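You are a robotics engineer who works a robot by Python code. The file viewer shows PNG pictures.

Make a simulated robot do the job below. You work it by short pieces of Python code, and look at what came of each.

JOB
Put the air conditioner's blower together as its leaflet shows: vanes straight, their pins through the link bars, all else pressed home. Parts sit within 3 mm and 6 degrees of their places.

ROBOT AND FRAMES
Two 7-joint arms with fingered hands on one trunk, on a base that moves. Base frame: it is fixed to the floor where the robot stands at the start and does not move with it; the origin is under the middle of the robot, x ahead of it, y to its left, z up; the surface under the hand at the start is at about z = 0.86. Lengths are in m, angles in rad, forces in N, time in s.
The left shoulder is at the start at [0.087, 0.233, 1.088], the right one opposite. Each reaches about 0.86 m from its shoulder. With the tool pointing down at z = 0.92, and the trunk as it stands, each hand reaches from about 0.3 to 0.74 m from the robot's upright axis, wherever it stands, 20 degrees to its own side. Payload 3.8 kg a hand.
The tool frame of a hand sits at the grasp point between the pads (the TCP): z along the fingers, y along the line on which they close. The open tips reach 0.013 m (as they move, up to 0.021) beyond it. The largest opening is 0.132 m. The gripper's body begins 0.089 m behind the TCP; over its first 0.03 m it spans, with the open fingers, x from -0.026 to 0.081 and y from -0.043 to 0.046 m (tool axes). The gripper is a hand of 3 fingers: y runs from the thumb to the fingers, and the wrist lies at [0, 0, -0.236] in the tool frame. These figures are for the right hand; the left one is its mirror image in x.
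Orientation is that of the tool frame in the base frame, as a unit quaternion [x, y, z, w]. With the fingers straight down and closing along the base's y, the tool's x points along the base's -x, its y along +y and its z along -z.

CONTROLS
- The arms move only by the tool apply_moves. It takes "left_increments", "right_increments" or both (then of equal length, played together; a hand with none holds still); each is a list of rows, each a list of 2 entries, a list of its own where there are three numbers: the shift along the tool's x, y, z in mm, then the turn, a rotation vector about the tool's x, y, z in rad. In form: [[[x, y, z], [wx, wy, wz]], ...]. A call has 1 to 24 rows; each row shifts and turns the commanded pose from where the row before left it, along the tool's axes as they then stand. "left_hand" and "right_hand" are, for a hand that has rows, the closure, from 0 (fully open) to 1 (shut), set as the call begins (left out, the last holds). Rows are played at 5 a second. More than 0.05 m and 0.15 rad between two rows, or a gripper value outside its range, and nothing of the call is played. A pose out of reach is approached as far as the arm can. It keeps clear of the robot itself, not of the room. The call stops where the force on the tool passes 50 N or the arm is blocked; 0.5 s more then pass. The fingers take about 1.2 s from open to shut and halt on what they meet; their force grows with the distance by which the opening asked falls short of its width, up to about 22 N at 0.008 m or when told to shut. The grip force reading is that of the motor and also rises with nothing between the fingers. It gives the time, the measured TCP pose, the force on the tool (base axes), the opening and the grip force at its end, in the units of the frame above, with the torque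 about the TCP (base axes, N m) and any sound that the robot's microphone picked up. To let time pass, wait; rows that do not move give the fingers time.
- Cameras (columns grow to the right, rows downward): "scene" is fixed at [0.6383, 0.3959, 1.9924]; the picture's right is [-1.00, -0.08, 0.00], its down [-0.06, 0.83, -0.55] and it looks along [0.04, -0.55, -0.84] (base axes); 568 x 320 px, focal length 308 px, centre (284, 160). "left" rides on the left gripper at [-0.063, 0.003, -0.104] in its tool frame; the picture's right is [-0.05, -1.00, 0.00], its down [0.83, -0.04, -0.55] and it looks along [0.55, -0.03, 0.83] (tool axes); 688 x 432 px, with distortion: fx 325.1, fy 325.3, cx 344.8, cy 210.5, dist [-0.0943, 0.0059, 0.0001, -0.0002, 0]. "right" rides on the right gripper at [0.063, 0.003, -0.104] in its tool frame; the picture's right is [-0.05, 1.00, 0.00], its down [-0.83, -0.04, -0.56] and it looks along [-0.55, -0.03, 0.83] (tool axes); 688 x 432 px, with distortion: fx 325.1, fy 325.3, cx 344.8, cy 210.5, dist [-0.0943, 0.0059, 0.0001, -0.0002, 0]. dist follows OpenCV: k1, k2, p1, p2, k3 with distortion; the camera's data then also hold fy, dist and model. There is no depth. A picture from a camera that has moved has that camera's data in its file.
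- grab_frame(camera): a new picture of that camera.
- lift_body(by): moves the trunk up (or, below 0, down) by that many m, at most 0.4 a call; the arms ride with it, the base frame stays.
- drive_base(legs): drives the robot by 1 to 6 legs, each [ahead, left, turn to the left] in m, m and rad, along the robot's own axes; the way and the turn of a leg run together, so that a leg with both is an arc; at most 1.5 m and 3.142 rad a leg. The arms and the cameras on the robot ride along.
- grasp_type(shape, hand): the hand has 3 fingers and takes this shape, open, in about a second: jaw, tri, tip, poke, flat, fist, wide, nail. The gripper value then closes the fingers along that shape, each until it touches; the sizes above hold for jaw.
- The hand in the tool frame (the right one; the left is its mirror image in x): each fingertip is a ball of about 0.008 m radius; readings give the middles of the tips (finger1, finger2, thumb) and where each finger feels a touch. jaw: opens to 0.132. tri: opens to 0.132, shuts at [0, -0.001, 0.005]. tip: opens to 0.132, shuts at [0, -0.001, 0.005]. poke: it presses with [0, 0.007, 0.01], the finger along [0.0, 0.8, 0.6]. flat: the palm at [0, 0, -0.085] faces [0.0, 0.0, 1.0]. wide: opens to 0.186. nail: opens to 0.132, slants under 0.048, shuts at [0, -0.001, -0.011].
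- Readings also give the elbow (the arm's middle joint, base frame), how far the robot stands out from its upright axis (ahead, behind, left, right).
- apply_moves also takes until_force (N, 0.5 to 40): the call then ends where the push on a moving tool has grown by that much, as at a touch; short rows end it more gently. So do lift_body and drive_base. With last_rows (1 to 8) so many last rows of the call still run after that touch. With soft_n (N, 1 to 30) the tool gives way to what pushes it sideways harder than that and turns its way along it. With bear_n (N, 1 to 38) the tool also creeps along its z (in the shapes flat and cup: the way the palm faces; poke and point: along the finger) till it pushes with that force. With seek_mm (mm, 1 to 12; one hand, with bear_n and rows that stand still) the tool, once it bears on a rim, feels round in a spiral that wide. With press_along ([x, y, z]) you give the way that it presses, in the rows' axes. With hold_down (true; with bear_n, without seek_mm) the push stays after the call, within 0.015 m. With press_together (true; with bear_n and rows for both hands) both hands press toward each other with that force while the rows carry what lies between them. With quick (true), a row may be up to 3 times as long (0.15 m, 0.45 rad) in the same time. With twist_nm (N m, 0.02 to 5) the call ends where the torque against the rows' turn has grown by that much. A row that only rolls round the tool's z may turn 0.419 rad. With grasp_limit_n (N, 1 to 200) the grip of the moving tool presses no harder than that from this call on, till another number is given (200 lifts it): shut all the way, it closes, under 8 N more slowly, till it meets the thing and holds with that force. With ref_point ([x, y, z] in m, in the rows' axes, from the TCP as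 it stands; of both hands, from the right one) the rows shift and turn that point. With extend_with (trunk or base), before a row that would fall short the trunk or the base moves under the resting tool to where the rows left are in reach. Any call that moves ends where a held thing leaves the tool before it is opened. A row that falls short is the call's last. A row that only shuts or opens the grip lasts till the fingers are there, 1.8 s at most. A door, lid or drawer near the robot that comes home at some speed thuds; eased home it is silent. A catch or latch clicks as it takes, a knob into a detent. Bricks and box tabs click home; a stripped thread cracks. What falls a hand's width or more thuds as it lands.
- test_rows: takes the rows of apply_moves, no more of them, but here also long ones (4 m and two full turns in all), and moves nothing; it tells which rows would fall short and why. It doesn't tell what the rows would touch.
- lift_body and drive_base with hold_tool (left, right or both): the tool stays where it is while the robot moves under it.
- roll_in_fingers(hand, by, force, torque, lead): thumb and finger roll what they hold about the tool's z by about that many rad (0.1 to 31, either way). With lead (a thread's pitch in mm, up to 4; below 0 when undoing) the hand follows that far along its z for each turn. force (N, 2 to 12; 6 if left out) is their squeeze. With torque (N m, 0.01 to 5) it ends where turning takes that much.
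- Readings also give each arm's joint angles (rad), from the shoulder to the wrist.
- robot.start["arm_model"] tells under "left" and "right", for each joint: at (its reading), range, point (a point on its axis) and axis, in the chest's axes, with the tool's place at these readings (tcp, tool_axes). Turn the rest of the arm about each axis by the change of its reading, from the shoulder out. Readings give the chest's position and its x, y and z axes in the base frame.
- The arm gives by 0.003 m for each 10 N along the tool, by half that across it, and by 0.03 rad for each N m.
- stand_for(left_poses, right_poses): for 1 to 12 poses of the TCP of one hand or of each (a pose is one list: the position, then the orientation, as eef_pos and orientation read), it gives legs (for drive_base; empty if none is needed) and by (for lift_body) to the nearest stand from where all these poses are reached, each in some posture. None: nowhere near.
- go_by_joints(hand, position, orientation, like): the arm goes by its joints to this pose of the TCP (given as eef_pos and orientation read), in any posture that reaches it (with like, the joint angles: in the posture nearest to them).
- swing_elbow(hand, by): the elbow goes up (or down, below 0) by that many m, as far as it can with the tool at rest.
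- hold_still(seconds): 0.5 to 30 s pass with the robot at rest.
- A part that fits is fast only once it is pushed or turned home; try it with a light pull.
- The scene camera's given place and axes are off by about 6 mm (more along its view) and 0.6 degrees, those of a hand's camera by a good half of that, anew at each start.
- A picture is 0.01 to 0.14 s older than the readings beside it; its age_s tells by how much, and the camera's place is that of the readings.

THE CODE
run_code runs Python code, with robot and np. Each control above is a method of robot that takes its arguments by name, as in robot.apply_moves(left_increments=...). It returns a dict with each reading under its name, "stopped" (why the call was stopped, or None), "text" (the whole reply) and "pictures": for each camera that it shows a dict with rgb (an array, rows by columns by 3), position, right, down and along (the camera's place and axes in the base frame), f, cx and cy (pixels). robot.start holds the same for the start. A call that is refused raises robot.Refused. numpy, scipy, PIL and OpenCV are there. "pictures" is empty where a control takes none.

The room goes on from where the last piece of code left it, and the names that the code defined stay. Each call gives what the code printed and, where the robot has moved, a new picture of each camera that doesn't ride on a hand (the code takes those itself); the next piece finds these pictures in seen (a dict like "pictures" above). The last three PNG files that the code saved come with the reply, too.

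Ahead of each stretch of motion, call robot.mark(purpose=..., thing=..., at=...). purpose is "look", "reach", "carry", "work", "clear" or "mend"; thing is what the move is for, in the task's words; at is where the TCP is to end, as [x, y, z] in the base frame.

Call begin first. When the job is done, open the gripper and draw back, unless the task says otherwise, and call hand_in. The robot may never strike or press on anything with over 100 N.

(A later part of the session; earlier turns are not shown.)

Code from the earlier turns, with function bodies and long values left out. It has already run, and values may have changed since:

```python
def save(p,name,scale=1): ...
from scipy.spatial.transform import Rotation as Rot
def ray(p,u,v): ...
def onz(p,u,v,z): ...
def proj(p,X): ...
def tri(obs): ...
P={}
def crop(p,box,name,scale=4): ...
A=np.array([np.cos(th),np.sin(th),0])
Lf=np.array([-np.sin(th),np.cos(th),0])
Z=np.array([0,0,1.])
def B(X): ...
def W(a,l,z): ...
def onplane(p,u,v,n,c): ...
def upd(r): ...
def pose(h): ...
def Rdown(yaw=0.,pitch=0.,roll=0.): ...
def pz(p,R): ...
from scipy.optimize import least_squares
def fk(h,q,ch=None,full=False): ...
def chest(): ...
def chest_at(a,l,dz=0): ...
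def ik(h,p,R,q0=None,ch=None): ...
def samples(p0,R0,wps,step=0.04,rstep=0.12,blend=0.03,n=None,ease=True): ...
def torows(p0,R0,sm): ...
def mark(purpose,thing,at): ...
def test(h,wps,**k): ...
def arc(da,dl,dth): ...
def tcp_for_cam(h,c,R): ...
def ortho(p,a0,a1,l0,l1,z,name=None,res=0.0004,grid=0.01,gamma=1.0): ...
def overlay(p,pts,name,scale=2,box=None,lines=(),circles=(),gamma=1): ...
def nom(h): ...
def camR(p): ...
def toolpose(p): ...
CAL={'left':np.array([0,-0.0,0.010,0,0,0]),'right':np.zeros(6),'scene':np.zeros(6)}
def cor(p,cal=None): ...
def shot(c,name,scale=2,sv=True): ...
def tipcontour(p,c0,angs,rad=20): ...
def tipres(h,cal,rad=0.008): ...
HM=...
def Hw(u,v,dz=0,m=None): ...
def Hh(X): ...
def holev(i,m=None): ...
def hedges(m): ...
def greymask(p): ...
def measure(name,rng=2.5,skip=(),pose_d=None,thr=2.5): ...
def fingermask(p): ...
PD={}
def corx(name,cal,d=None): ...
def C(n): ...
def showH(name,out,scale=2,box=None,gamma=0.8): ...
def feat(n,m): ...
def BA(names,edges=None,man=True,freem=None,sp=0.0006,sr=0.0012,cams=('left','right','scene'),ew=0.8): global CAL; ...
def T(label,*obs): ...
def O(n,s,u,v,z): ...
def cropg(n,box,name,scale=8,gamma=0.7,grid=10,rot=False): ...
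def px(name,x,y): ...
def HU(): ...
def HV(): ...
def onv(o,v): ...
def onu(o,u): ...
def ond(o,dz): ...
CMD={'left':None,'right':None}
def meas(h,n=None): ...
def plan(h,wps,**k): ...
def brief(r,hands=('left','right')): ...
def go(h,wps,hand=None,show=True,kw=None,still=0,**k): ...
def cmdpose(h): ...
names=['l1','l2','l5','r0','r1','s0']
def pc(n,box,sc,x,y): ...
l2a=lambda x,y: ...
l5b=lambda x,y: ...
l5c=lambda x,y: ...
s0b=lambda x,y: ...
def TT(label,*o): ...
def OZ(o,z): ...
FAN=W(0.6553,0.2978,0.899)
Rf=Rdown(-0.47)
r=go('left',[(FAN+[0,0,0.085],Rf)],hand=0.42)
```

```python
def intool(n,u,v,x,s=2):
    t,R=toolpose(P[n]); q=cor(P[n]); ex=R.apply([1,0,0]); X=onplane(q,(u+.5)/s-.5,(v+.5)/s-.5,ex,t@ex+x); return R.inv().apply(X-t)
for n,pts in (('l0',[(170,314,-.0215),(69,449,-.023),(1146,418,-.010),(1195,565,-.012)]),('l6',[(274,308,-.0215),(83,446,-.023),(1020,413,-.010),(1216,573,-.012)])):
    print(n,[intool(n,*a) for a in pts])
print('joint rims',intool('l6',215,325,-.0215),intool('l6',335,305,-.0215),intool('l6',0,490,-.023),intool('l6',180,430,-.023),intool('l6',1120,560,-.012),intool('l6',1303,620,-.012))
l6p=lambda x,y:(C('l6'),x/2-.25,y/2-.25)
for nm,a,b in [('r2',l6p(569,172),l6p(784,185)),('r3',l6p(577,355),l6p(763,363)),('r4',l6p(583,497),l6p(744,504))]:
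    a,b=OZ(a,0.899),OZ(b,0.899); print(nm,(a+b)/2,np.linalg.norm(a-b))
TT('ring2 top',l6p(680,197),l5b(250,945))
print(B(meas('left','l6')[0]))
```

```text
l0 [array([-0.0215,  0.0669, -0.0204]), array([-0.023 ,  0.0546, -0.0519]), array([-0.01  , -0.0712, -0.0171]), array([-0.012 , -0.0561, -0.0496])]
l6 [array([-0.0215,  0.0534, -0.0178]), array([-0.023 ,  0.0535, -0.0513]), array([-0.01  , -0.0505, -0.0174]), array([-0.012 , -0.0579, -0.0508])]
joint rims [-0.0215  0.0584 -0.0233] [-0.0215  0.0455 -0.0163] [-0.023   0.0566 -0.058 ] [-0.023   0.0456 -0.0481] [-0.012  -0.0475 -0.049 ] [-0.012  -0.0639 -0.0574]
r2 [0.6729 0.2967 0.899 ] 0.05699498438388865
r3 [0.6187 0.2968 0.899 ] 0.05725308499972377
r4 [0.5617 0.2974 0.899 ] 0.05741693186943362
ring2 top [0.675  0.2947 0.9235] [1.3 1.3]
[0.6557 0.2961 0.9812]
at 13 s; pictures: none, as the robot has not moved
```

```python
ZR=[[0,0,0],[0,0,0]]
def grip(h,c,n=1,show=True,**kw):
    r=upd(robot.apply_moves(**{h+'_increments':[ZR]*n,h+'_hand':float(c)},**kw))
    if show: brief(r,(h,)); print('  tips',r[h+'_fingertips'])
    return r
FAN=W(0.6553,0.2972,0.899)
go('left',[(FAN+[0,0,0.013],Rf)],step=0.025)
r=grip('left',1.0,grasp_limit_n=16)
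print(r['text'])
shot('left','l7',scale=2);
```

```text
t=14.7 stopped=None
 left: B=[0.6531 0.2992 0.9136] H=[ 0.0105  0.417  -0.011 ] ypr=[-0.71 -0.13  0.1 ] F=[-0.1 -0.9 -0.7] M=[-0.01 -0.01 -0.03] w=0.077 g=0.0 q=[ 2.03  1.72 -1.53  1.69 -1.32  1.51 -1.19]
   meas-cmd mm [-2.2  2.   1.6] deg [ 0.1   0.13 -0.24]
t=16.8 stopped=None
 left: B=[0.653  0.2996 0.9137] H=[ 0.0104  0.4174 -0.0109] ypr=[-0.71 -0.13  0.1 ] F=[-0.8 -0.5 -0.2] M=[-0.01 -0.02  0.  ] w=0.0476 g=16.0 q=[ 2.03  1.72 -1.53  1.69 -1.32  1.51 -1.19]
   meas-cmd mm [-2.3  2.4  1.7] deg [ 0.1   0.13 -0.24]
 left_mean force: [-0.04, -0.14, -0.03] | left_touch: [[-0.0123, 0.026, 0.0064], [0.0112, 0.0261, 0.0066], [0.0001, -0.0264, 0.0068]] | right_mean force: [-0.01, -0.01, -0.01]
  tips [[-0.0124, 0.0311, 0.0042], [0.0118, 0.0313, 0.0054], [-0.0004, -0.0326, 0.0041]]
clock: 16.8
left_eef_pos: [0.7093, 0.1142, 0.9137]
left_orientation: [0.141, 0.99, 0.001, -0.001]
left_ft_force: [-0.9, -0.3, -0.2]
left_mean force: [-0.04, -0.14, -0.03]
left_moment: [-0.02, -0.02, 0.0]
left_width: 0.0476
left_grip_force: 16.0
left_shape: jaw
left_fingertips: [[-0.0124, 0.0311, 0.0042], [0.0118, 0.0313, 0.0054], [-0.0004, -0.0326, 0.0041]]
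left_touch: [[-0.0123, 0.026, 0.0064], [0.0112, 0.0261, 0.0066], [0.0001, -0.0264, 0.0068]]
left_joint angles: [2.026, 1.716, -1.534, 1.688, -1.319, 1.508, -1.189]
left_elbow: [0.4591, 0.2757, 1.1637]
right_eef_pos: [0.3404, -0.7444, 1.1698]
right_orientation: [0.131, 0.991, 0.001, 0.0]
right_ft_force: [0.2, 0.4, -0.4]
right_mean force: [-0.01, -0.01, -0.01]
right_moment: [0.02, 0.01, 0.02]
right_width: 0.1318
right_grip_force: 0.1
right_shape: jaw
right_fingertips: [[0.0113, 0.0744, 0.0042], [-0.0125, 0.0738, 0.0046], [-0.0001, -0.0746, 0.0045]]
right_joint angles: [2.569, 0.452, 1.312, 1.51, 1.011, 2.012, -0.086]
right_elbow: [0.4067, -0.4875, 1.2654]
left joints allow a turn about the tool's z of: [1.745, -4.189]
trunk travel left (down, up): [-0.375, 0.107]
robot x, y, heading: [0.1206, -0.1724, -0.263]
stands out: [0.58, 0.28, 0.595, 0.576]
chest position: [0.1599, -0.1863, 1.0728]
chest axes: [[0.8608, -0.2335, -0.4523], [0.2618, 0.9651, 0.0], [0.4365, -0.1184, 0.8919]]
at 17 s; pictures: scene, l7.png
```

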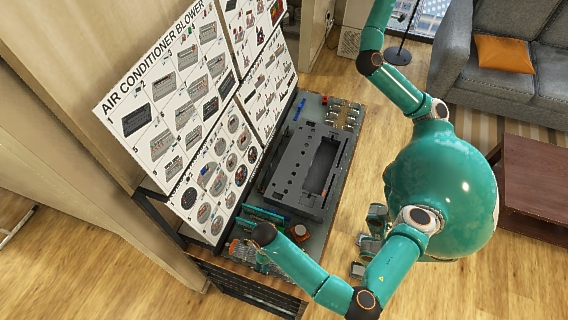

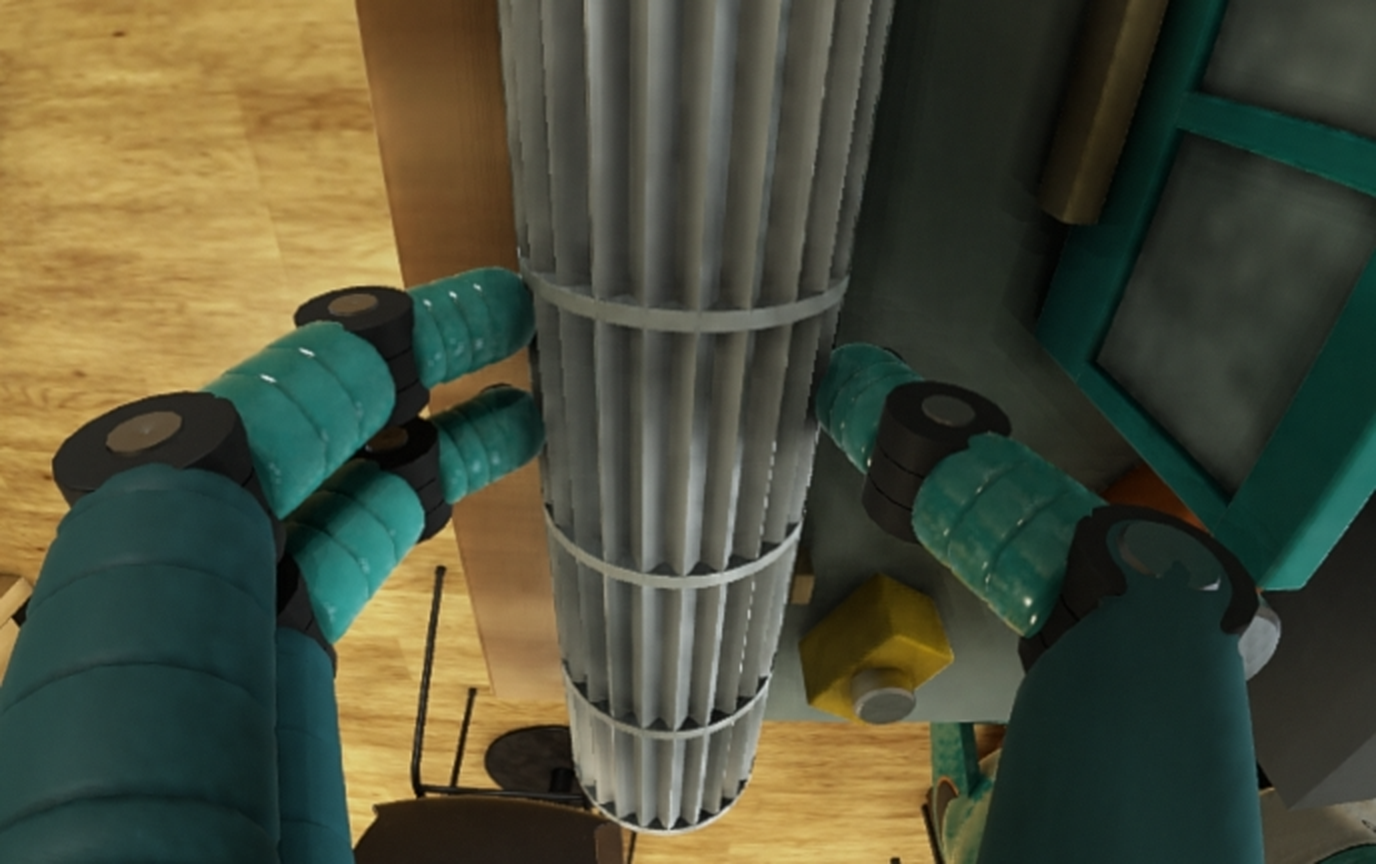

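```python
def HY(): return np.degrees(HM['yaw'])
t7,R7=meas('left','l7')
G_fan=R7.inv().apply(W(0.6553,0.2985,0.898)-t7); print(G_fan)
Rp=Rdown(90+HY()-0.2)
tgt=Hw(HM['ax_u'],-0.0099,0.040)-Rp.apply(G_fan)
mark('carry','fan wheel',Hw(HM['ax_u'],-0.0099,0.006))
wp=[(t7+[0,0,0.095],R7),(W(0.62,0.09,1.03),Rdown(50)),(tgt+[0,0,0.03],Rp),(tgt,Rp)]
test('left',wp,step=0.035,rstep=0.11)
r=go('left',wp,step=0.035,rstep=0.11); print(r['left_fingertips'],r.get('left_touch'))
shot('left','l8',scale=2); shot('scene','s2',sv=False); cropg('s2',(255,100,365,230),'b.png',8,gamma=0.9)
```

```text
[-0.0016 -0.0005  0.0154]
20 rows: every row is in reach
left fingertips at the last pose, as now bent (base frame): [[0.506, -0.259, 0.973], [0.499, -0.282, 0.973], [0.563, -0.29, 0.975]]
t=21.3 stopped=None
 left: B=[ 0.5867 -0.129   0.9784] H=[-0.04   -0.0134  0.0538] ypr=[87.68 -0.04 -0.25] F=[-0.5  1.1 -2.7] M=[ 0.   -0.01  0.01] w=0.0473 g=15.6 q=[ 2.45  0.84 -1.54  1.84 -1.12  1.44  1.43]
   meas-cmd mm [ 0.7 -1.9 -1.7] deg [-0.05 -0.25  0.  ]
 left_touch: [[-0.0114, 0.0261, 0.0063], [0.0115, 0.0259, 0.0065], [-0.0004, -0.0274, 0.0055]]
[[-0.0124, 0.0311, 0.0042], [0.0118, 0.0313, 0.0054], [0.0002, -0.0325, 0.0047]] [[-0.0114, 0.0261, 0.0063], [0.0115, 0.0259, 0.0065], [-0.0004, -0.0274, 0.0055]]
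at 21 s; pictures: scene, l8.png, b.png
```

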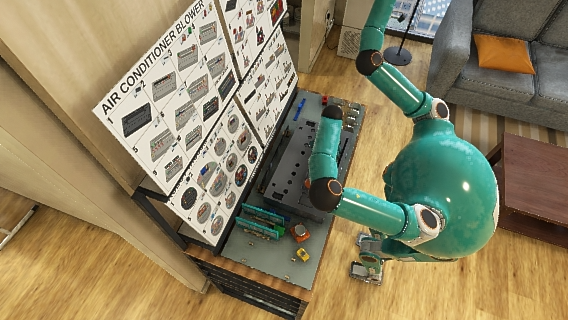

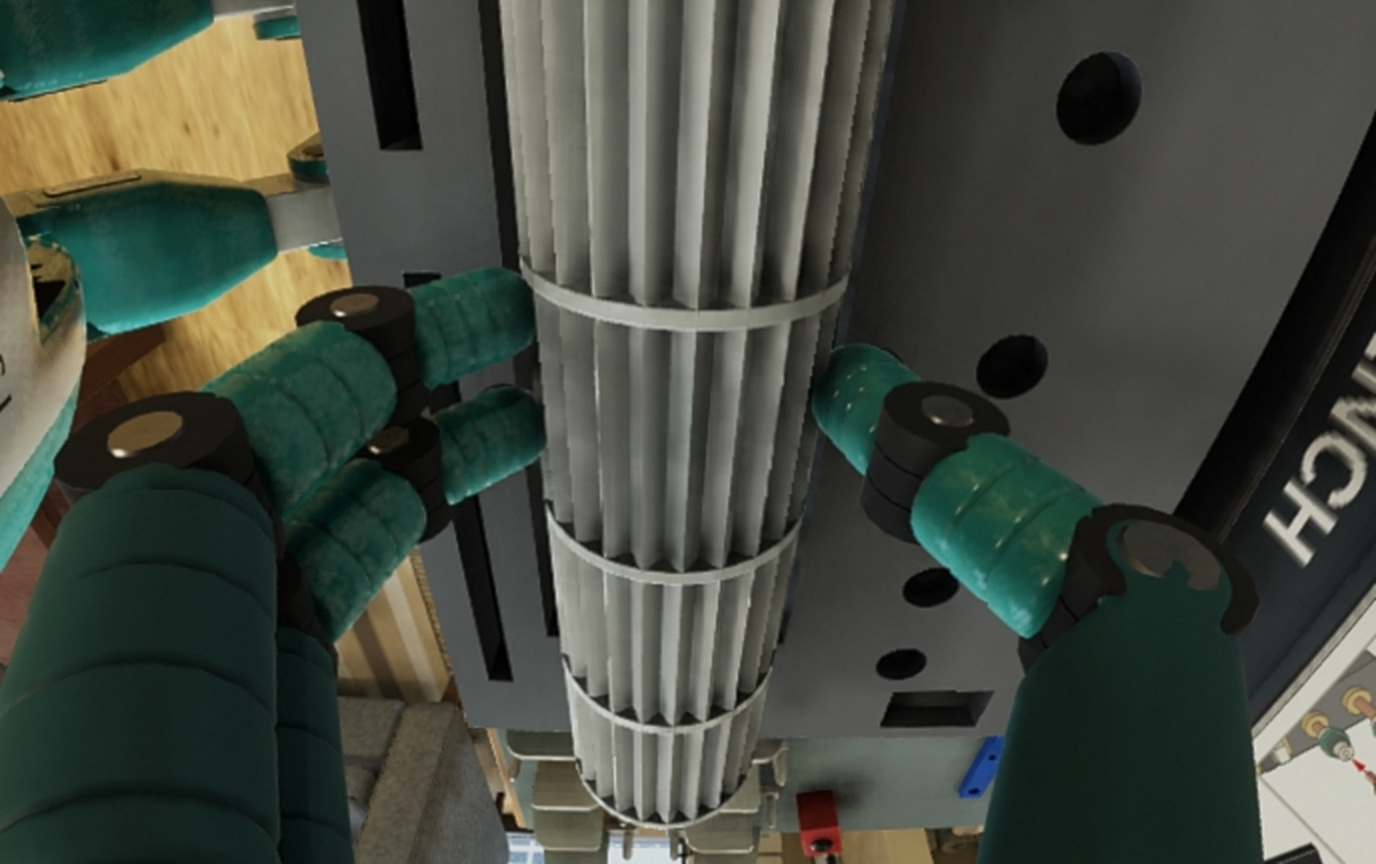

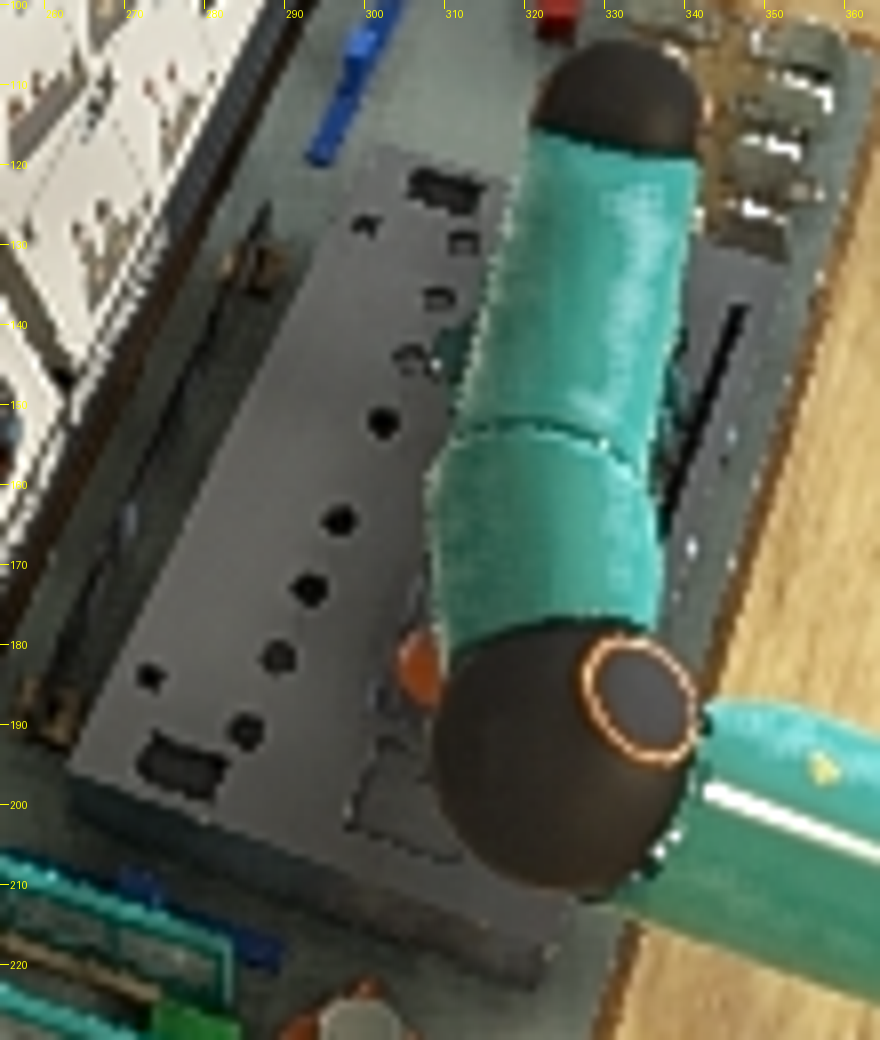

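```python
names=['l1','l2','l5','l8','r0','r1','s0']
for rg in (3,1.5):
    E={n:measure(n,rg,skip=(('out',) if n[0]!='l' else ())+(('well','grn','mot') if n=='l8' else ())) for n in names}; BA(names,E)
print({k:round(float(v),4) for k,v in HM.items()}); print(CAL)
showH('l8','a.png'); cropg('l8',(245,115,440,425),'b.png',4.5,gamma=0.9)
```

```text
l1 371 med|d| 0.11 pose corr mm/mrad [-0.1  0.4  0.2  0.8  0.2 -0.4]
l2 434 med|d| 0.11 pose corr mm/mrad [ 0.1 -0.4  0.1 -0.5 -0.4  0.8]
l5 242 med|d| 0.12 pose corr mm/mrad [-0.2  0.3 -0.1  0.1  0.1 -0.8]
l8 165 med|d| 0.14 pose corr mm/mrad [ 0.4 -0.5 -0.2 -0.1 -0.3  0.9]
r0 242 med|d| 0.09 pose corr mm/mrad [-0.3  0.4 -0.1  0.4  0.3 -0.1]
r1 99 med|d| 0.1 pose corr mm/mrad [ 0.2 -0.2  0.  -0.1 -0.2 -0.6]
s0 419 med|d| 0.23 pose corr mm/mrad [0. 0. 0. 0. 0. 0.]
l1 368 med|d| 0.11 pose corr mm/mrad [-0.2  0.4  0.2  0.9  0.2 -0.4]
l2 429 med|d| 0.11 pose corr mm/mrad [ 0.1 -0.4  0.2 -0.5 -0.4  0.8]
l5 244 med|d| 0.11 pose corr mm/mrad [-0.3  0.3 -0.   0.1  0.1 -0.8]
l8 163 med|d| 0.13 pose corr mm/mrad [ 0.4 -0.5 -0.2 -0.  -0.3  0.7]
r0 235 med|d| 0.1 pose corr mm/mrad [-0.3  0.4 -0.1  0.4  0.3 -0.1]
r1 95 med|d| 0.1 pose corr mm/mrad [ 0.2 -0.2  0.1 -0.1 -0.2 -0.6]
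s0 431 med|d| 0.14 pose corr mm/mrad [0. 0. 0. 0. 0. 0.]
{'a': 0.6267, 'l': -0.1169, 'yaw': -0.0373, 'z': 0.9247, 'hu': 0.1202, 'hv': 0.2104, 'hole_u': 0.048, 'hole_v0': 0.0331, 'hole_p': 0.0421, 'hole_r': 0.0094, 'blk_u': 0.07, 'blk_v': 0.1894, 'blk_du': 0.0207, 'blk_dv': 0.0128, 'flp_u': 0.1022, 'flp_v': 0.1503, 'flp_d': 0.0066, 'ax_u': -0.0402, 'mot_v': 0.1632, 'mot_du': 0.0289, 'mot_dv': 0.0259, 'well_du': 0.042, 'well_v1': 0.1278, 'well_v0': -0.1477, 'grn_v': -0.1672, 'grn_du': 0.0208, 'grn_dv': 0.0159, 'slt_u': -0.1023, 'slt_v': 0.0951, 'slt_du': 0.0047, 'slt_dv': 0.0808}
{'left': array([ 0.0031, -0.0003,  0.011 ,  0.0006, -0.0033,  0.0004]), 'right': array([ 0.0024, -0.0021,  0.0017,  0.0028,  0.002 ,  0.0055]), 'scene': array([ 0.0007,  0.0016,  0.0089, -0.0119,  0.0052,  0.0002])}
at 21 s; pictures: a.png, b.png
```

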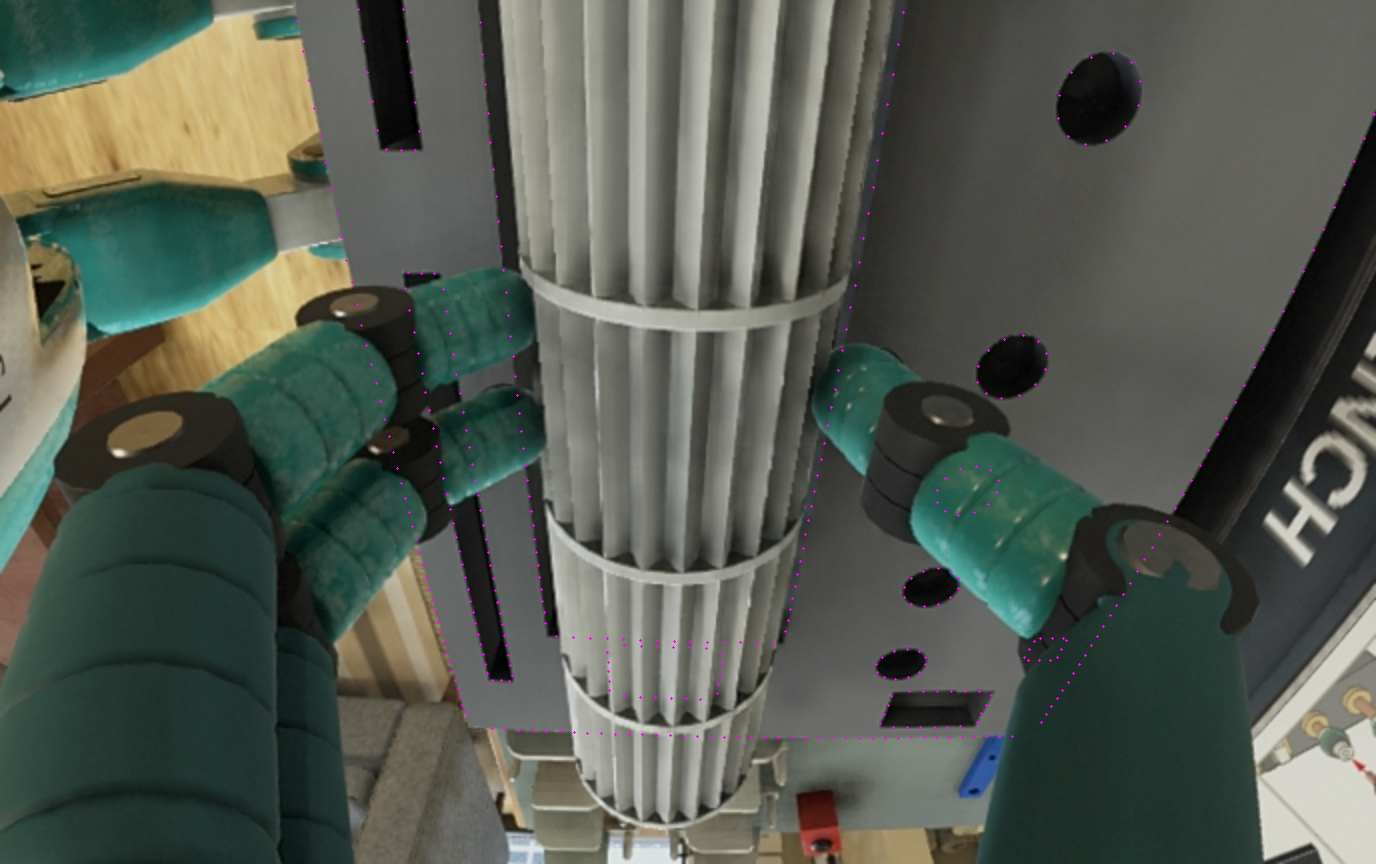

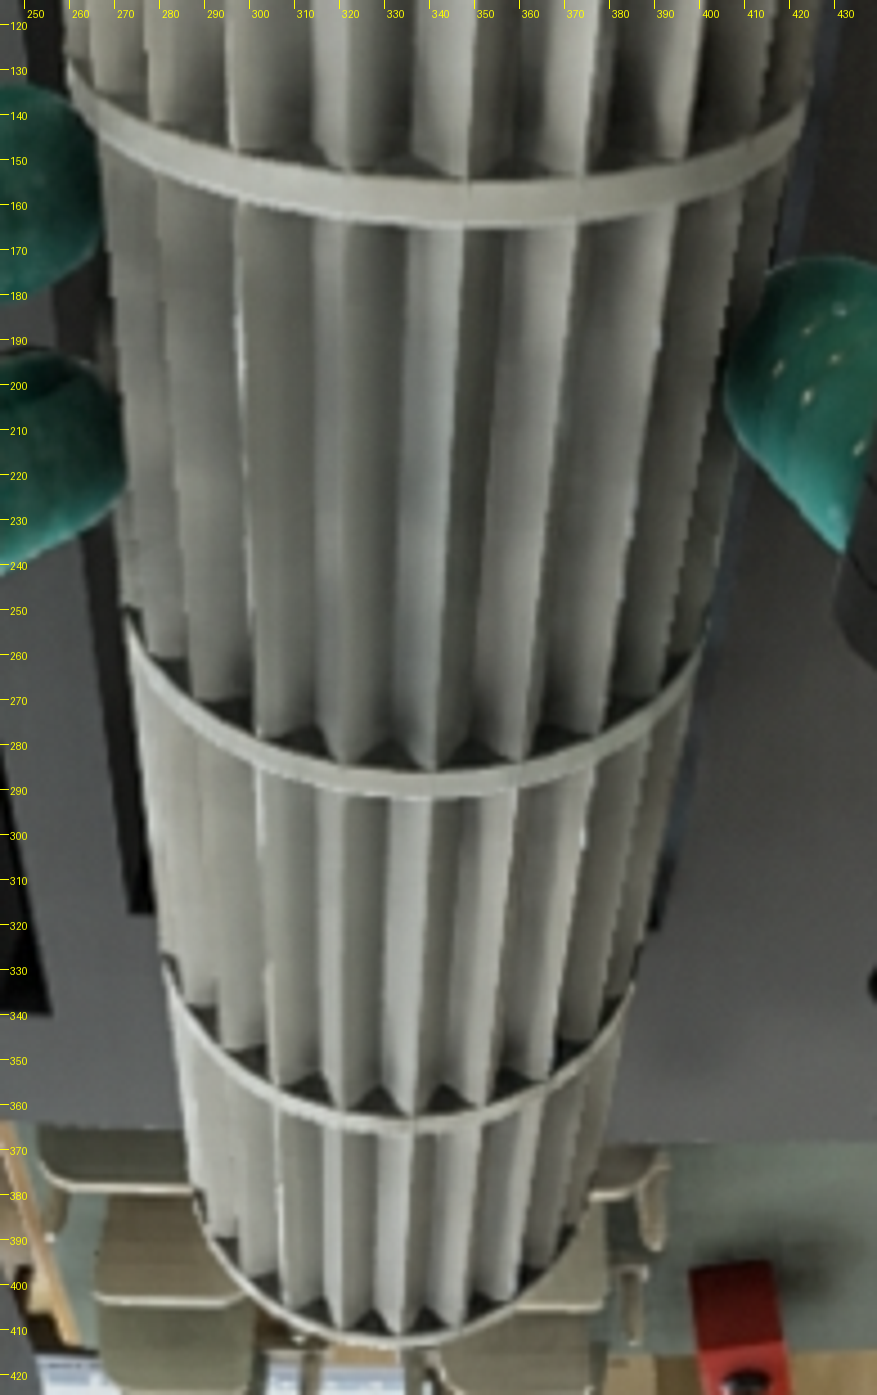

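```python
l8b=lambda x,y:pc('l8',(245,115),4.5,x,y)
rings8={0:[(72,92),(150,150),(235,178),(340,198),(468,204),(585,197),(683,176),(750,150),(803,112)],
 1:[(132,640),(188,708),(255,752),(340,777),(433,784),(520,774),(598,747),(665,700),(697,660)],
 2:[(168,985),(218,1050),(270,1090),(338,1118),(413,1124),(485,1113),(555,1082),(602,1040),(630,992)],
 3:[(197,1220),(240,1280),(285,1315),(340,1335),(400,1340),(465,1329),(518,1300),(558,1262),(583,1222)]}
rings5={0:[l5b(90,943),l5b(170,943),l5b(250,946),l5b(340,953),l5b(420,964)],1:[l5c(76,294),l5c(160,306),l5c(250,312),l5c(330,312),l5c(404,304)],
 2:[l5c(66,599),l5c(140,620),l5c(230,629),l5c(320,623),l5c(393,600)],3:[l5c(58,888),l5c(125,928),l5c(215,944),l5c(310,929),l5c(378,890)]}
org5=[l5b(135,272),l5b(190,237),l5b(270,230),l5b(360,243),l5b(430,276),l5b(456,305)]
def ringres(o,c,ax,s,R):
    p0,d=ray(*o); cc=c+s*ax; t=np.linspace(0,2*np.pi,1440); e1=np.cross(ax,Z); e1/=np.linalg.norm(e1); e2=np.cross(e1,ax)
    X=cc+R*(np.cos(t)[:,None]*e1+np.sin(t)[:,None]*e2); X=X[X[:,2]>cc[2]-0.012]
    D=np.cross(X-p0,d); n=np.linalg.norm(D,axis=1); i=np.argmin(n); j=min(max(i,1),len(X)-2); tg=X[j+1]-X[j-1]; nn=np.cross(d,tg); nn/=np.linalg.norm(nn)
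    return (X[i]-p0)@nn
def axv(yaw,pit): return np.cos(pit)*(np.cos(yaw)*A+np.sin(yaw)*Lf)+np.sin(pit)*Z
def f(x):
    R,s0_,pt,so=x[:4]; c5=W(0.6553,x[4],0.8985); a5=axv(x[5],0); c8=Hw(*x[6:9]); a8=axv(np.pi/2+HM['yaw']+x[9],x[10]); se=x[11]
    S_=lambda k:s0_-k*pt if k<3 else se
    out=[ringres(o,c5,a5,S_(k),R) for k in rings5 for o in rings5[k]]+[ringres(o,c5,a5,so,R) for o in org5]
    out+=[ringres(l8b(*o),c8,a8,S_(k),R) for k in rings8 for o in rings8[k]]
    return np.array(out)*1000
s=least_squares(f,[0.0285,0.0207,0.0525,0.135,0.298,-0.008,-0.04,-0.012,0.038,0,0,-0.135],x_scale=1e-3,diff_step=None)
print(s.x,np.std(s.fun)); print('yaw,pitch deg',np.degrees(s.x[9:11]))
FANFIT=s.x
t8,R8=toolpose(P['l8']); t8=t8+PD['l8'][:3]; R8=Rot.from_rotvec(PD['l8'][3:])*R8
print(Hh(t8),Hh(meas('left','l8')[0]),R8.inv().apply(Hw(*s.x[6:9])-t8))
```

```text
[ 0.0282  0.0197  0.051   0.1345  0.2976 -0.0089 -0.0398 -0.0132  0.0372  0.0019  0.0081 -0.1334] 0.2262041180937452
yaw,pitch deg [0.1087 0.4621]
[-0.0409 -0.0137  0.0521] [-0.0405 -0.0134  0.053 ] [-0.0005 -0.001   0.0149]
at 21 s; pictures: none, as the robot has not moved
```

```python
def locate(n,skip=(),rngs=(3,1.5),rep=True):
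    """tool pose for picture n, refined on the housing's edges"""
    for rg in rngs:
        e=measure(n,rg,skip=skip); i=e[:,0].astype(int); U=hedges(HM)[0]; X=Hw(U[i,0],U[i,1])
        t,R=toolpose(P[n]); t2,R2=P[n]['read']; d0=0.5*np.r_[t2-t,(R2*R.inv()).as_rotvec()]
        def f(d):
            dd=((proj(corx(n,CAL,d),X)-e[:,1:3])*e[:,3:5]).sum(1) if len(e) else np.zeros(0)
            return np.r_[np.sign(dd)*0.4*np.sqrt(np.log1p((dd/0.4)**2))/0.8,(d-d0)[:3]/0.0004,(d-d0)[3:]/0.001]
        s=least_squares(f,PD.get(n,d0),x_scale=1e-3); PD[n]=s.x
    if rep: print(n,'edges',len(e),'med',np.round(np.median(np.abs(s.fun[:len(e)]))*0.8,2) if len(e) else None,'corr vs mean reading mm',np.round(B((s.x-d0)[:3])*1000,1),'mrad',np.round(B((s.x-d0)[3:])*1000,1))
    return tp(n)
def tp(n):
    t,R=toolpose(P[n]); d=PD.get(n)
    if d is None:
        t2,R2=P[n]['read']; d=0.5*np.r_[t2-t,(R2*R.inv()).as_rotvec()]; PD[n]=d
    return t+d[:3],Rot.from_rotvec(d[3:])*R
def rel(h,dp,dR=None,base=None,hand=None,kw=None,show=True,still=0,**k):
    """shift the commanded pose by dp (base axes) and turn it by dR"""
    p0,R0=base or pose(h); R1=(dR*R0) if dR is not None else R0
    rows=torows(p0,R0,samples(p0,R0,[(p0+dp,R1)],**k))+[ZR]*still
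    a={h+'_increments':rows}
    if hand is not None: a[h+'_hand']=float(hand)
    r=upd(robot.apply_moves(**a,**(kw or {}))); CMD[h]=(p0+dp,R1)
    if show: brief(r,(h,))
    return r
G_fan=R8.inv().apply(Hw(*FANFIT[6:9])-t8)
d=Hw(HM['ax_u'],-0.0097,0.009)-Hw(*FANFIT[6:9])
rel('left',d,Rot.from_euler('z',-0.0019),base=(t8,R8),step=0.015)
shot('left','l9',scale=2); t9,R9=locate('l9',skip=('well','grn','mot'))
print('fan at',Hh(t9+R9.apply(G_fan)),'rot since l8 deg',np.degrees(B((R9*R8.inv()).as_rotvec())))
```

```text
t=22.4 stopped=None
 left: B=[ 0.5873 -0.1246  0.9496] H=[-0.0392 -0.0091  0.0249] ypr=[87.68 -0.04 -0.25] F=[ 0.8 -0.2 -3.1] M=[0.06 0.01 0.01] w=0.0473 g=15.9 q=[ 2.41  0.84 -1.56  1.88 -1.17  1.4   1.45]
   meas-cmd mm [2.1 0.9 1. ] deg [ 0.03 -0.02  0.08]
 left_touch: [[-0.0125, 0.0257, 0.0064], [0.011, 0.0263, 0.0069], [-0.0009, -0.0271, 0.0058]]
l9 edges 172 med 0.16 corr vs mean reading mm [-0.4 -0.3 -1.1] mrad [-0.1  0.3  0.2]
fan at [-0.0392 -0.0085  0.0087] rot since l8 deg [ 0.1111  0.0224 -0.0498]
at 22 s; pictures: scene, l9.png
```

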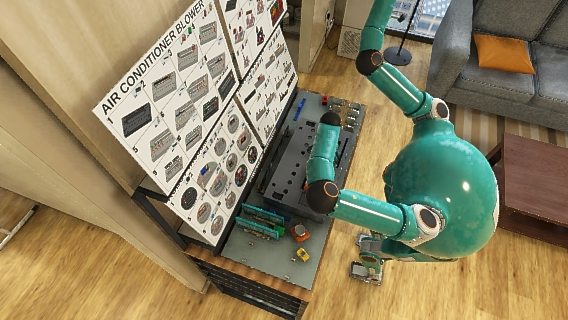

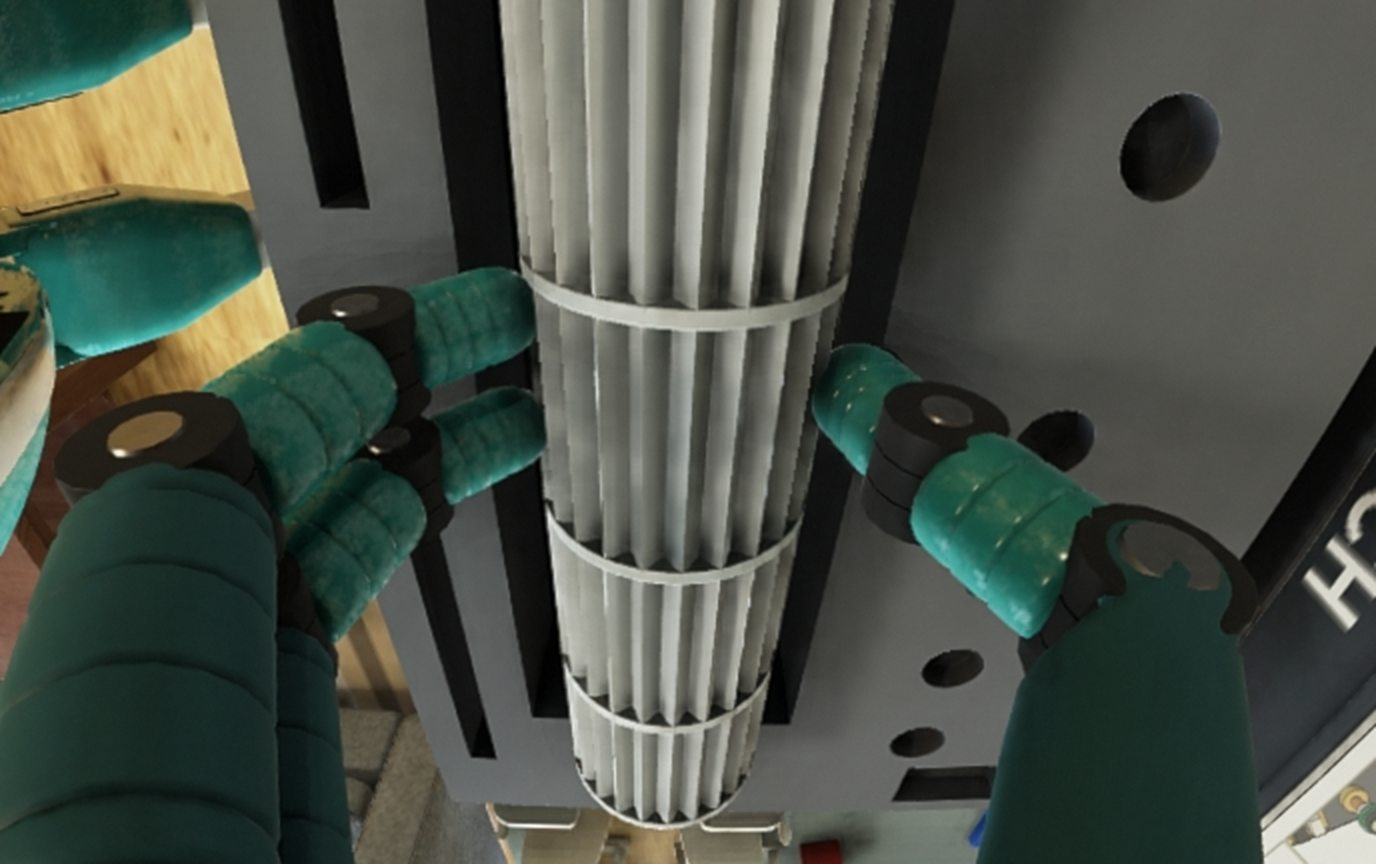

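```python
def rowsrel(h,steps,base=None):
    p0,R0=base or pose(h)
    return [[list(map(float,R0.inv().apply(s)*1000)),[0,0,0]] for s in steps]
def play(h,rows,hand=None,show=True,**kw):
    a={h+'_increments':rows}
    if hand is not None: a[h+'_hand']=float(hand)
    r=upd(robot.apply_moves(**a,**kw)); CMD[h]=None
    if show: brief(r,(h,))
    return r
def dH(du,dv,dz): return Hw(du,dv,dz)-Hw(0,0,0)
r=play('left',rowsrel('left',[dH(-0.0009,-0.0011,-0.003)]+[dH(0,0,-0.003)]*6,(t9,R9)),until_force=6)
shot('left','l10',scale=2); t10,R10=locate('l10',skip=('grn','mot'))
print('fan at',Hh(t10+R10.apply(G_fan)))
```

```text
t=24.1 stopped=None
 left: B=[ 0.5852 -0.1255  0.9304] H=[-0.0412 -0.0101  0.0057] ypr=[87.68 -0.04 -0.25] F=[0.5 0.5 0. ] M=[0.02 0.11 0.01] w=0.047 g=15.8 q=[ 2.38  0.83 -1.58  1.9  -1.21  1.36  1.46]
 left_touch: [[-0.0115, 0.0289, 0.0068], [0.0108, 0.028, 0.0067], [0.0001, -0.0266, 0.0059]]
l10 edges 186 med 0.19 corr vs mean reading mm [-0.4 -0.4 -0.8] mrad [-0.2 -0.   0.4]
fan at [-0.0397 -0.0097 -0.0108]
at 24 s; pictures: scene, l10.png
```

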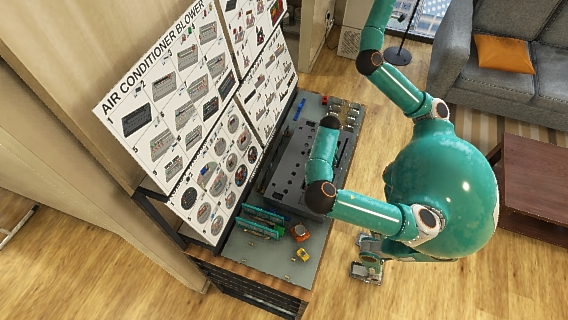

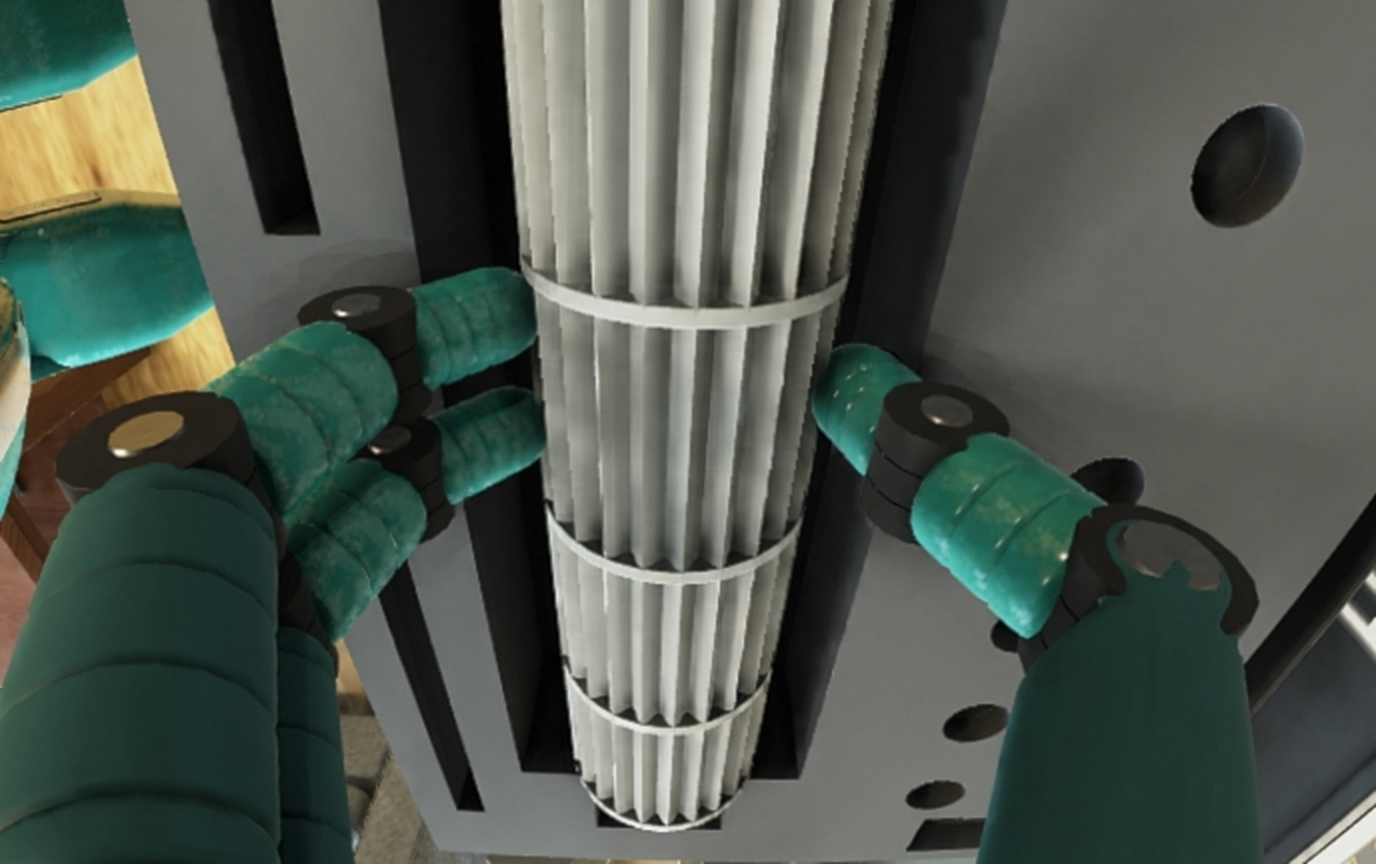

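```python
mark('work','fan wheel',Hw(HM['ax_u'],-0.0099,0.004))
r=play('left',rowsrel('left',[dH(0,0,-0.0015)]*5)+[ZR]*2,until_force=15)
print(r['left_fingertips'])
shot('left','l11',scale=2); t11,R11=locate('l11',skip=('grn','mot'))
print('fan at',Hh(t11+R11.apply(G_fan)))
```

```text
t=25.6 stopped=None
 left: B=[ 0.5874 -0.1253  0.9285] H=[-0.0389 -0.0098  0.0038] ypr=[87.68 -0.16 -0.03] F=[ 1.2  1.6 13.2] M=[ 0.02  0.32 -0.02] w=0.0473 g=15.9 q=[ 2.37  0.83 -1.58  1.89 -1.2   1.37  1.46]
 left_mean force: [1.15, 1.77, 12.78] | left_touch: [[-0.0122, 0.0305, 0.0059], [0.0112, 0.0305, 0.0055], [-0.0002, -0.0273, 0.0059]] | right_mean force: [0.3, -0.2, 0.16]
[[-0.0124, 0.0311, 0.0042], [0.0118, 0.0313, 0.0054], [0.0002, -0.0325, 0.0047]]
l11 edges 172 med 0.19 corr vs mean reading mm [-1.2 -0.2 -0.5] mrad [ 0.4  0.9 -0.2]
fan at [-0.0397 -0.0096 -0.0115]
at 26 s; pictures: scene, l11.png
```

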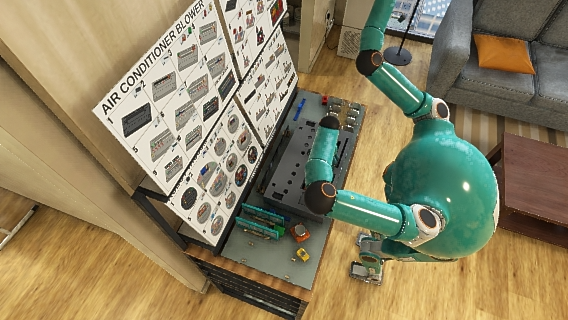

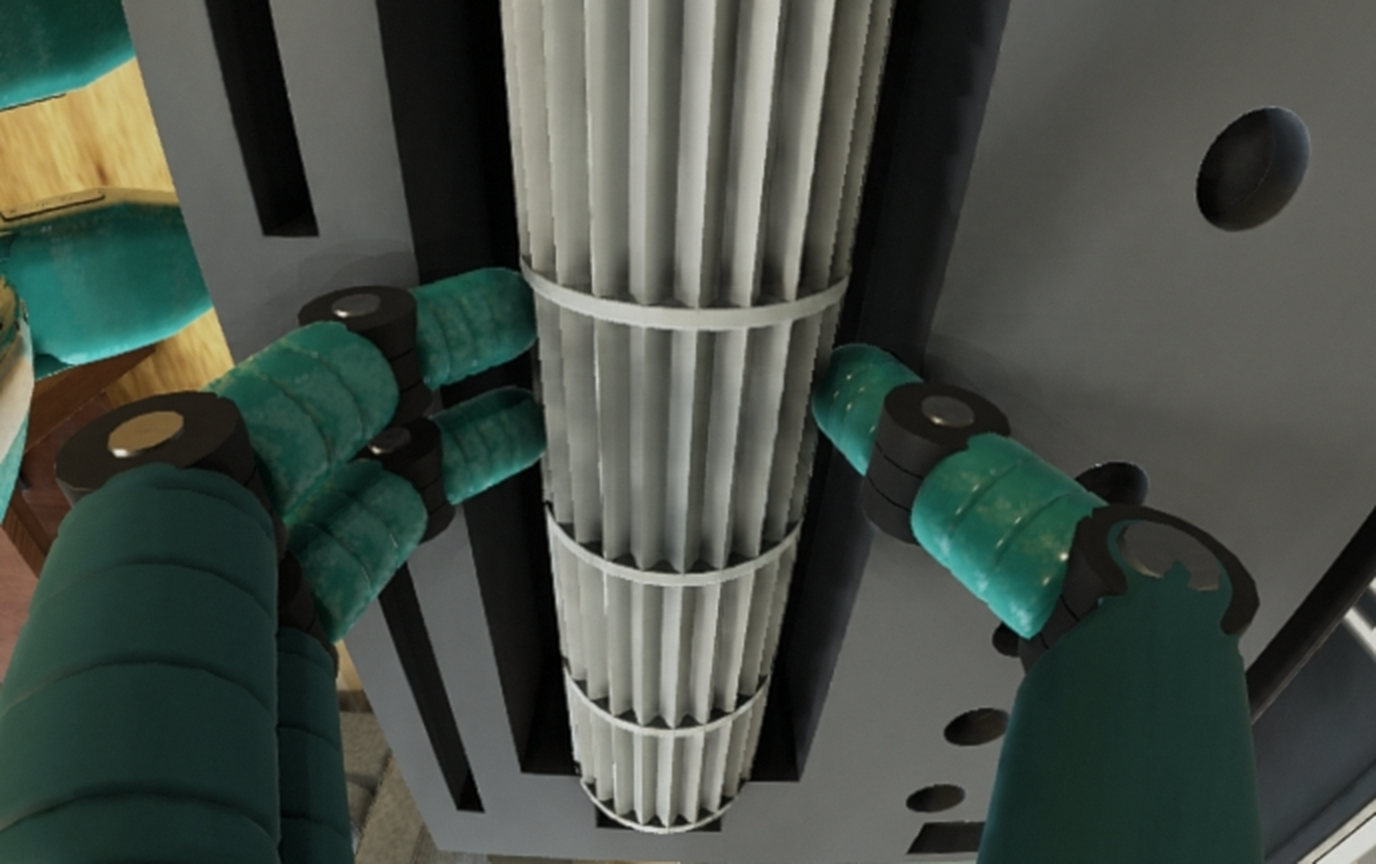

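```python
print(r['text'][-400:])
r=play('left',rowsrel('left',[dH(0,0,0.0025)]*4)+[ZR]*2)
shot('left','l12',scale=2); t12,R12=locate('l12',skip=('grn','mot'))
print('fan at',Hh(t12+R12.apply(G_fan)))
```

```text
1.517, 1.012, 2.007, -0.086]
right_elbow: [0.4077, -0.4936, 1.2655]
left joints allow a turn about the tool's z of: [4.538, -1.92]
trunk travel left (down, up): [-0.375, 0.107]
robot x, y, heading: [0.1206, -0.1724, -0.263]
stands out: [0.494, 0.28, 0.362, 0.575]
chest position: [0.1597, -0.187, 1.0757]
chest axes: [[0.8627, -0.2341, -0.4483], [0.2618, 0.9651, -0.0002], [0.4327, -0.1172, 0.8939]]
t=26.9 stopped=None
 left: B=[ 0.5854 -0.1251  0.9317] H=[-0.041  -0.0097  0.007 ] ypr=[87.68  0.05 -0.32] F=[ 0.  -0.4 -2.7] M=[-0.    0.01 -0.03] w=0.0472 g=16.6 q=[ 2.38  0.83 -1.57  1.9  -1.2   1.37  1.46]
 left_mean force: [-0.28, -0.39, -1.83] | left_touch: [[-0.0115, 0.0253, 0.0073], [0.0111, 0.0254, 0.0071], [0.0002, -0.0271, 0.006]] | right_mean force: [-0.06, 0.28, -0.31]
l12 edges 174 med 0.17 corr vs mean reading mm [-0.1 -0.3 -1.2] mrad [ 0.1  0.2 -0.7]
fan at [-0.0398 -0.0094 -0.0087]
at 27 s; pictures: scene, l12.png
```

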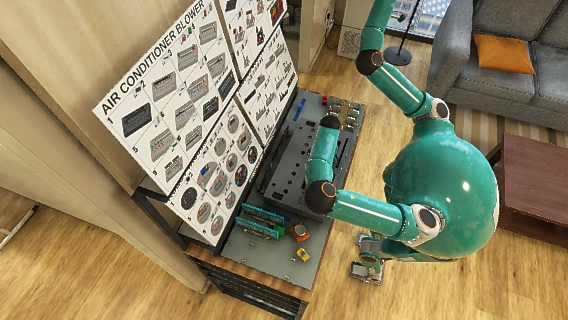

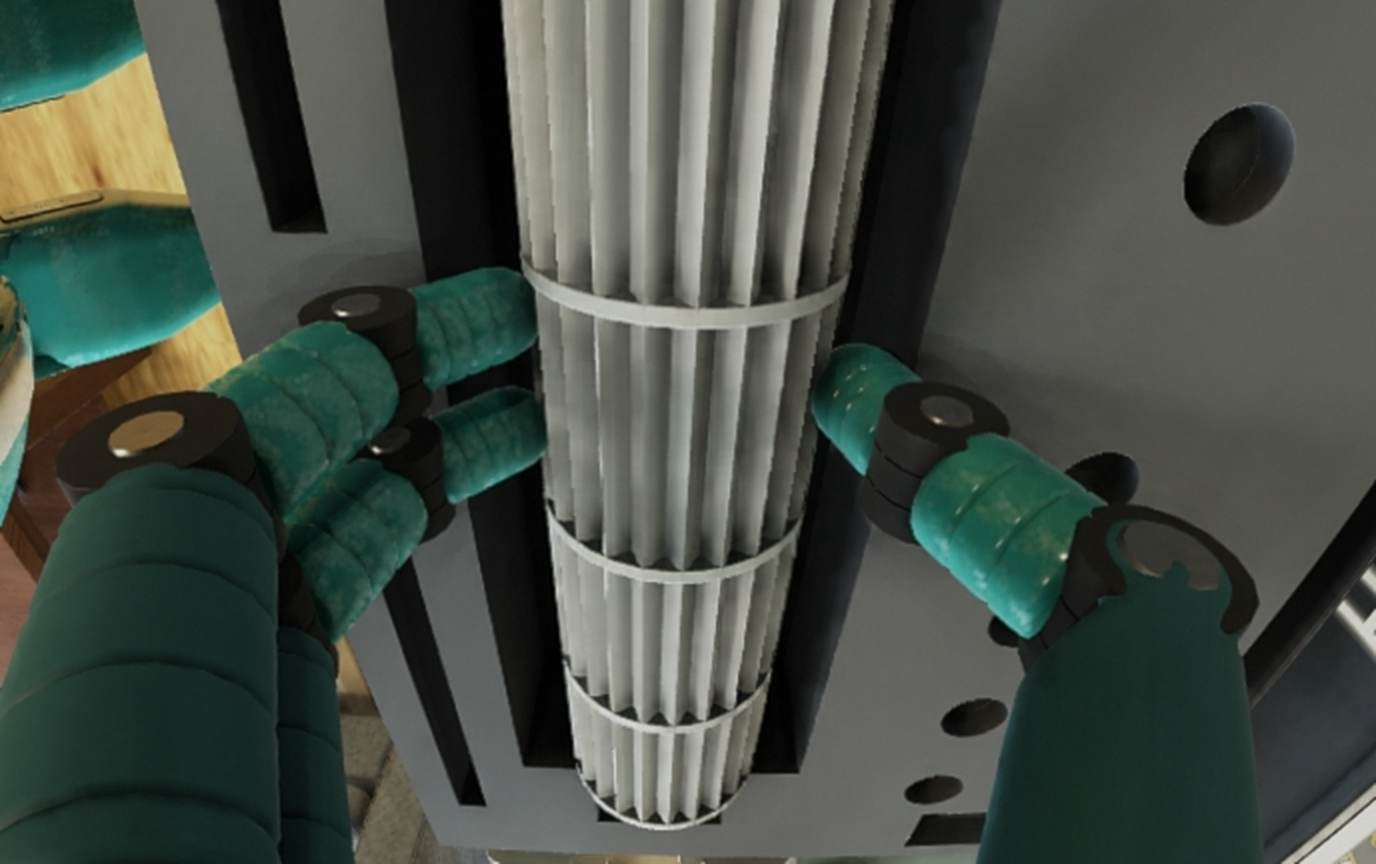

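```python
r=play('left',rowsrel('left',[dH(0,0,0.0015)]*2)+[ZR]*4)
shot('left','l13',scale=2,sv=False); t13,R13=locate('l13',skip=('grn','mot'))
print('fan at',Hh(t13+R13.apply(G_fan)))
```

```text
t=28.2 stopped=None
 left: B=[ 0.5858 -0.1241  0.9348] H=[-0.0407 -0.0087  0.0101] ypr=[87.68  0.05 -0.32] F=[-0.5  0.1 -2.5] M=[-0.03  0.    0.  ] w=0.0472 g=16.3 q=[ 2.38  0.84 -1.57  1.9  -1.2   1.38  1.47]
 left_mean force: [-0.1, -0.22, -2.49] | left_touch: [[-0.012, 0.0254, 0.0066], [0.0105, 0.025, 0.0076], [0.0003, -0.0263, 0.0063]] | right_mean force: [-0.02, -0.18, 0.01]
l13 edges 175 med 0.14 corr vs mean reading mm [-0.9 -0.4 -0.8] mrad [ 0.7  0.6 -0.7]
fan at [-0.0404 -0.009  -0.0058]
at 28 s; pictures: scene
```

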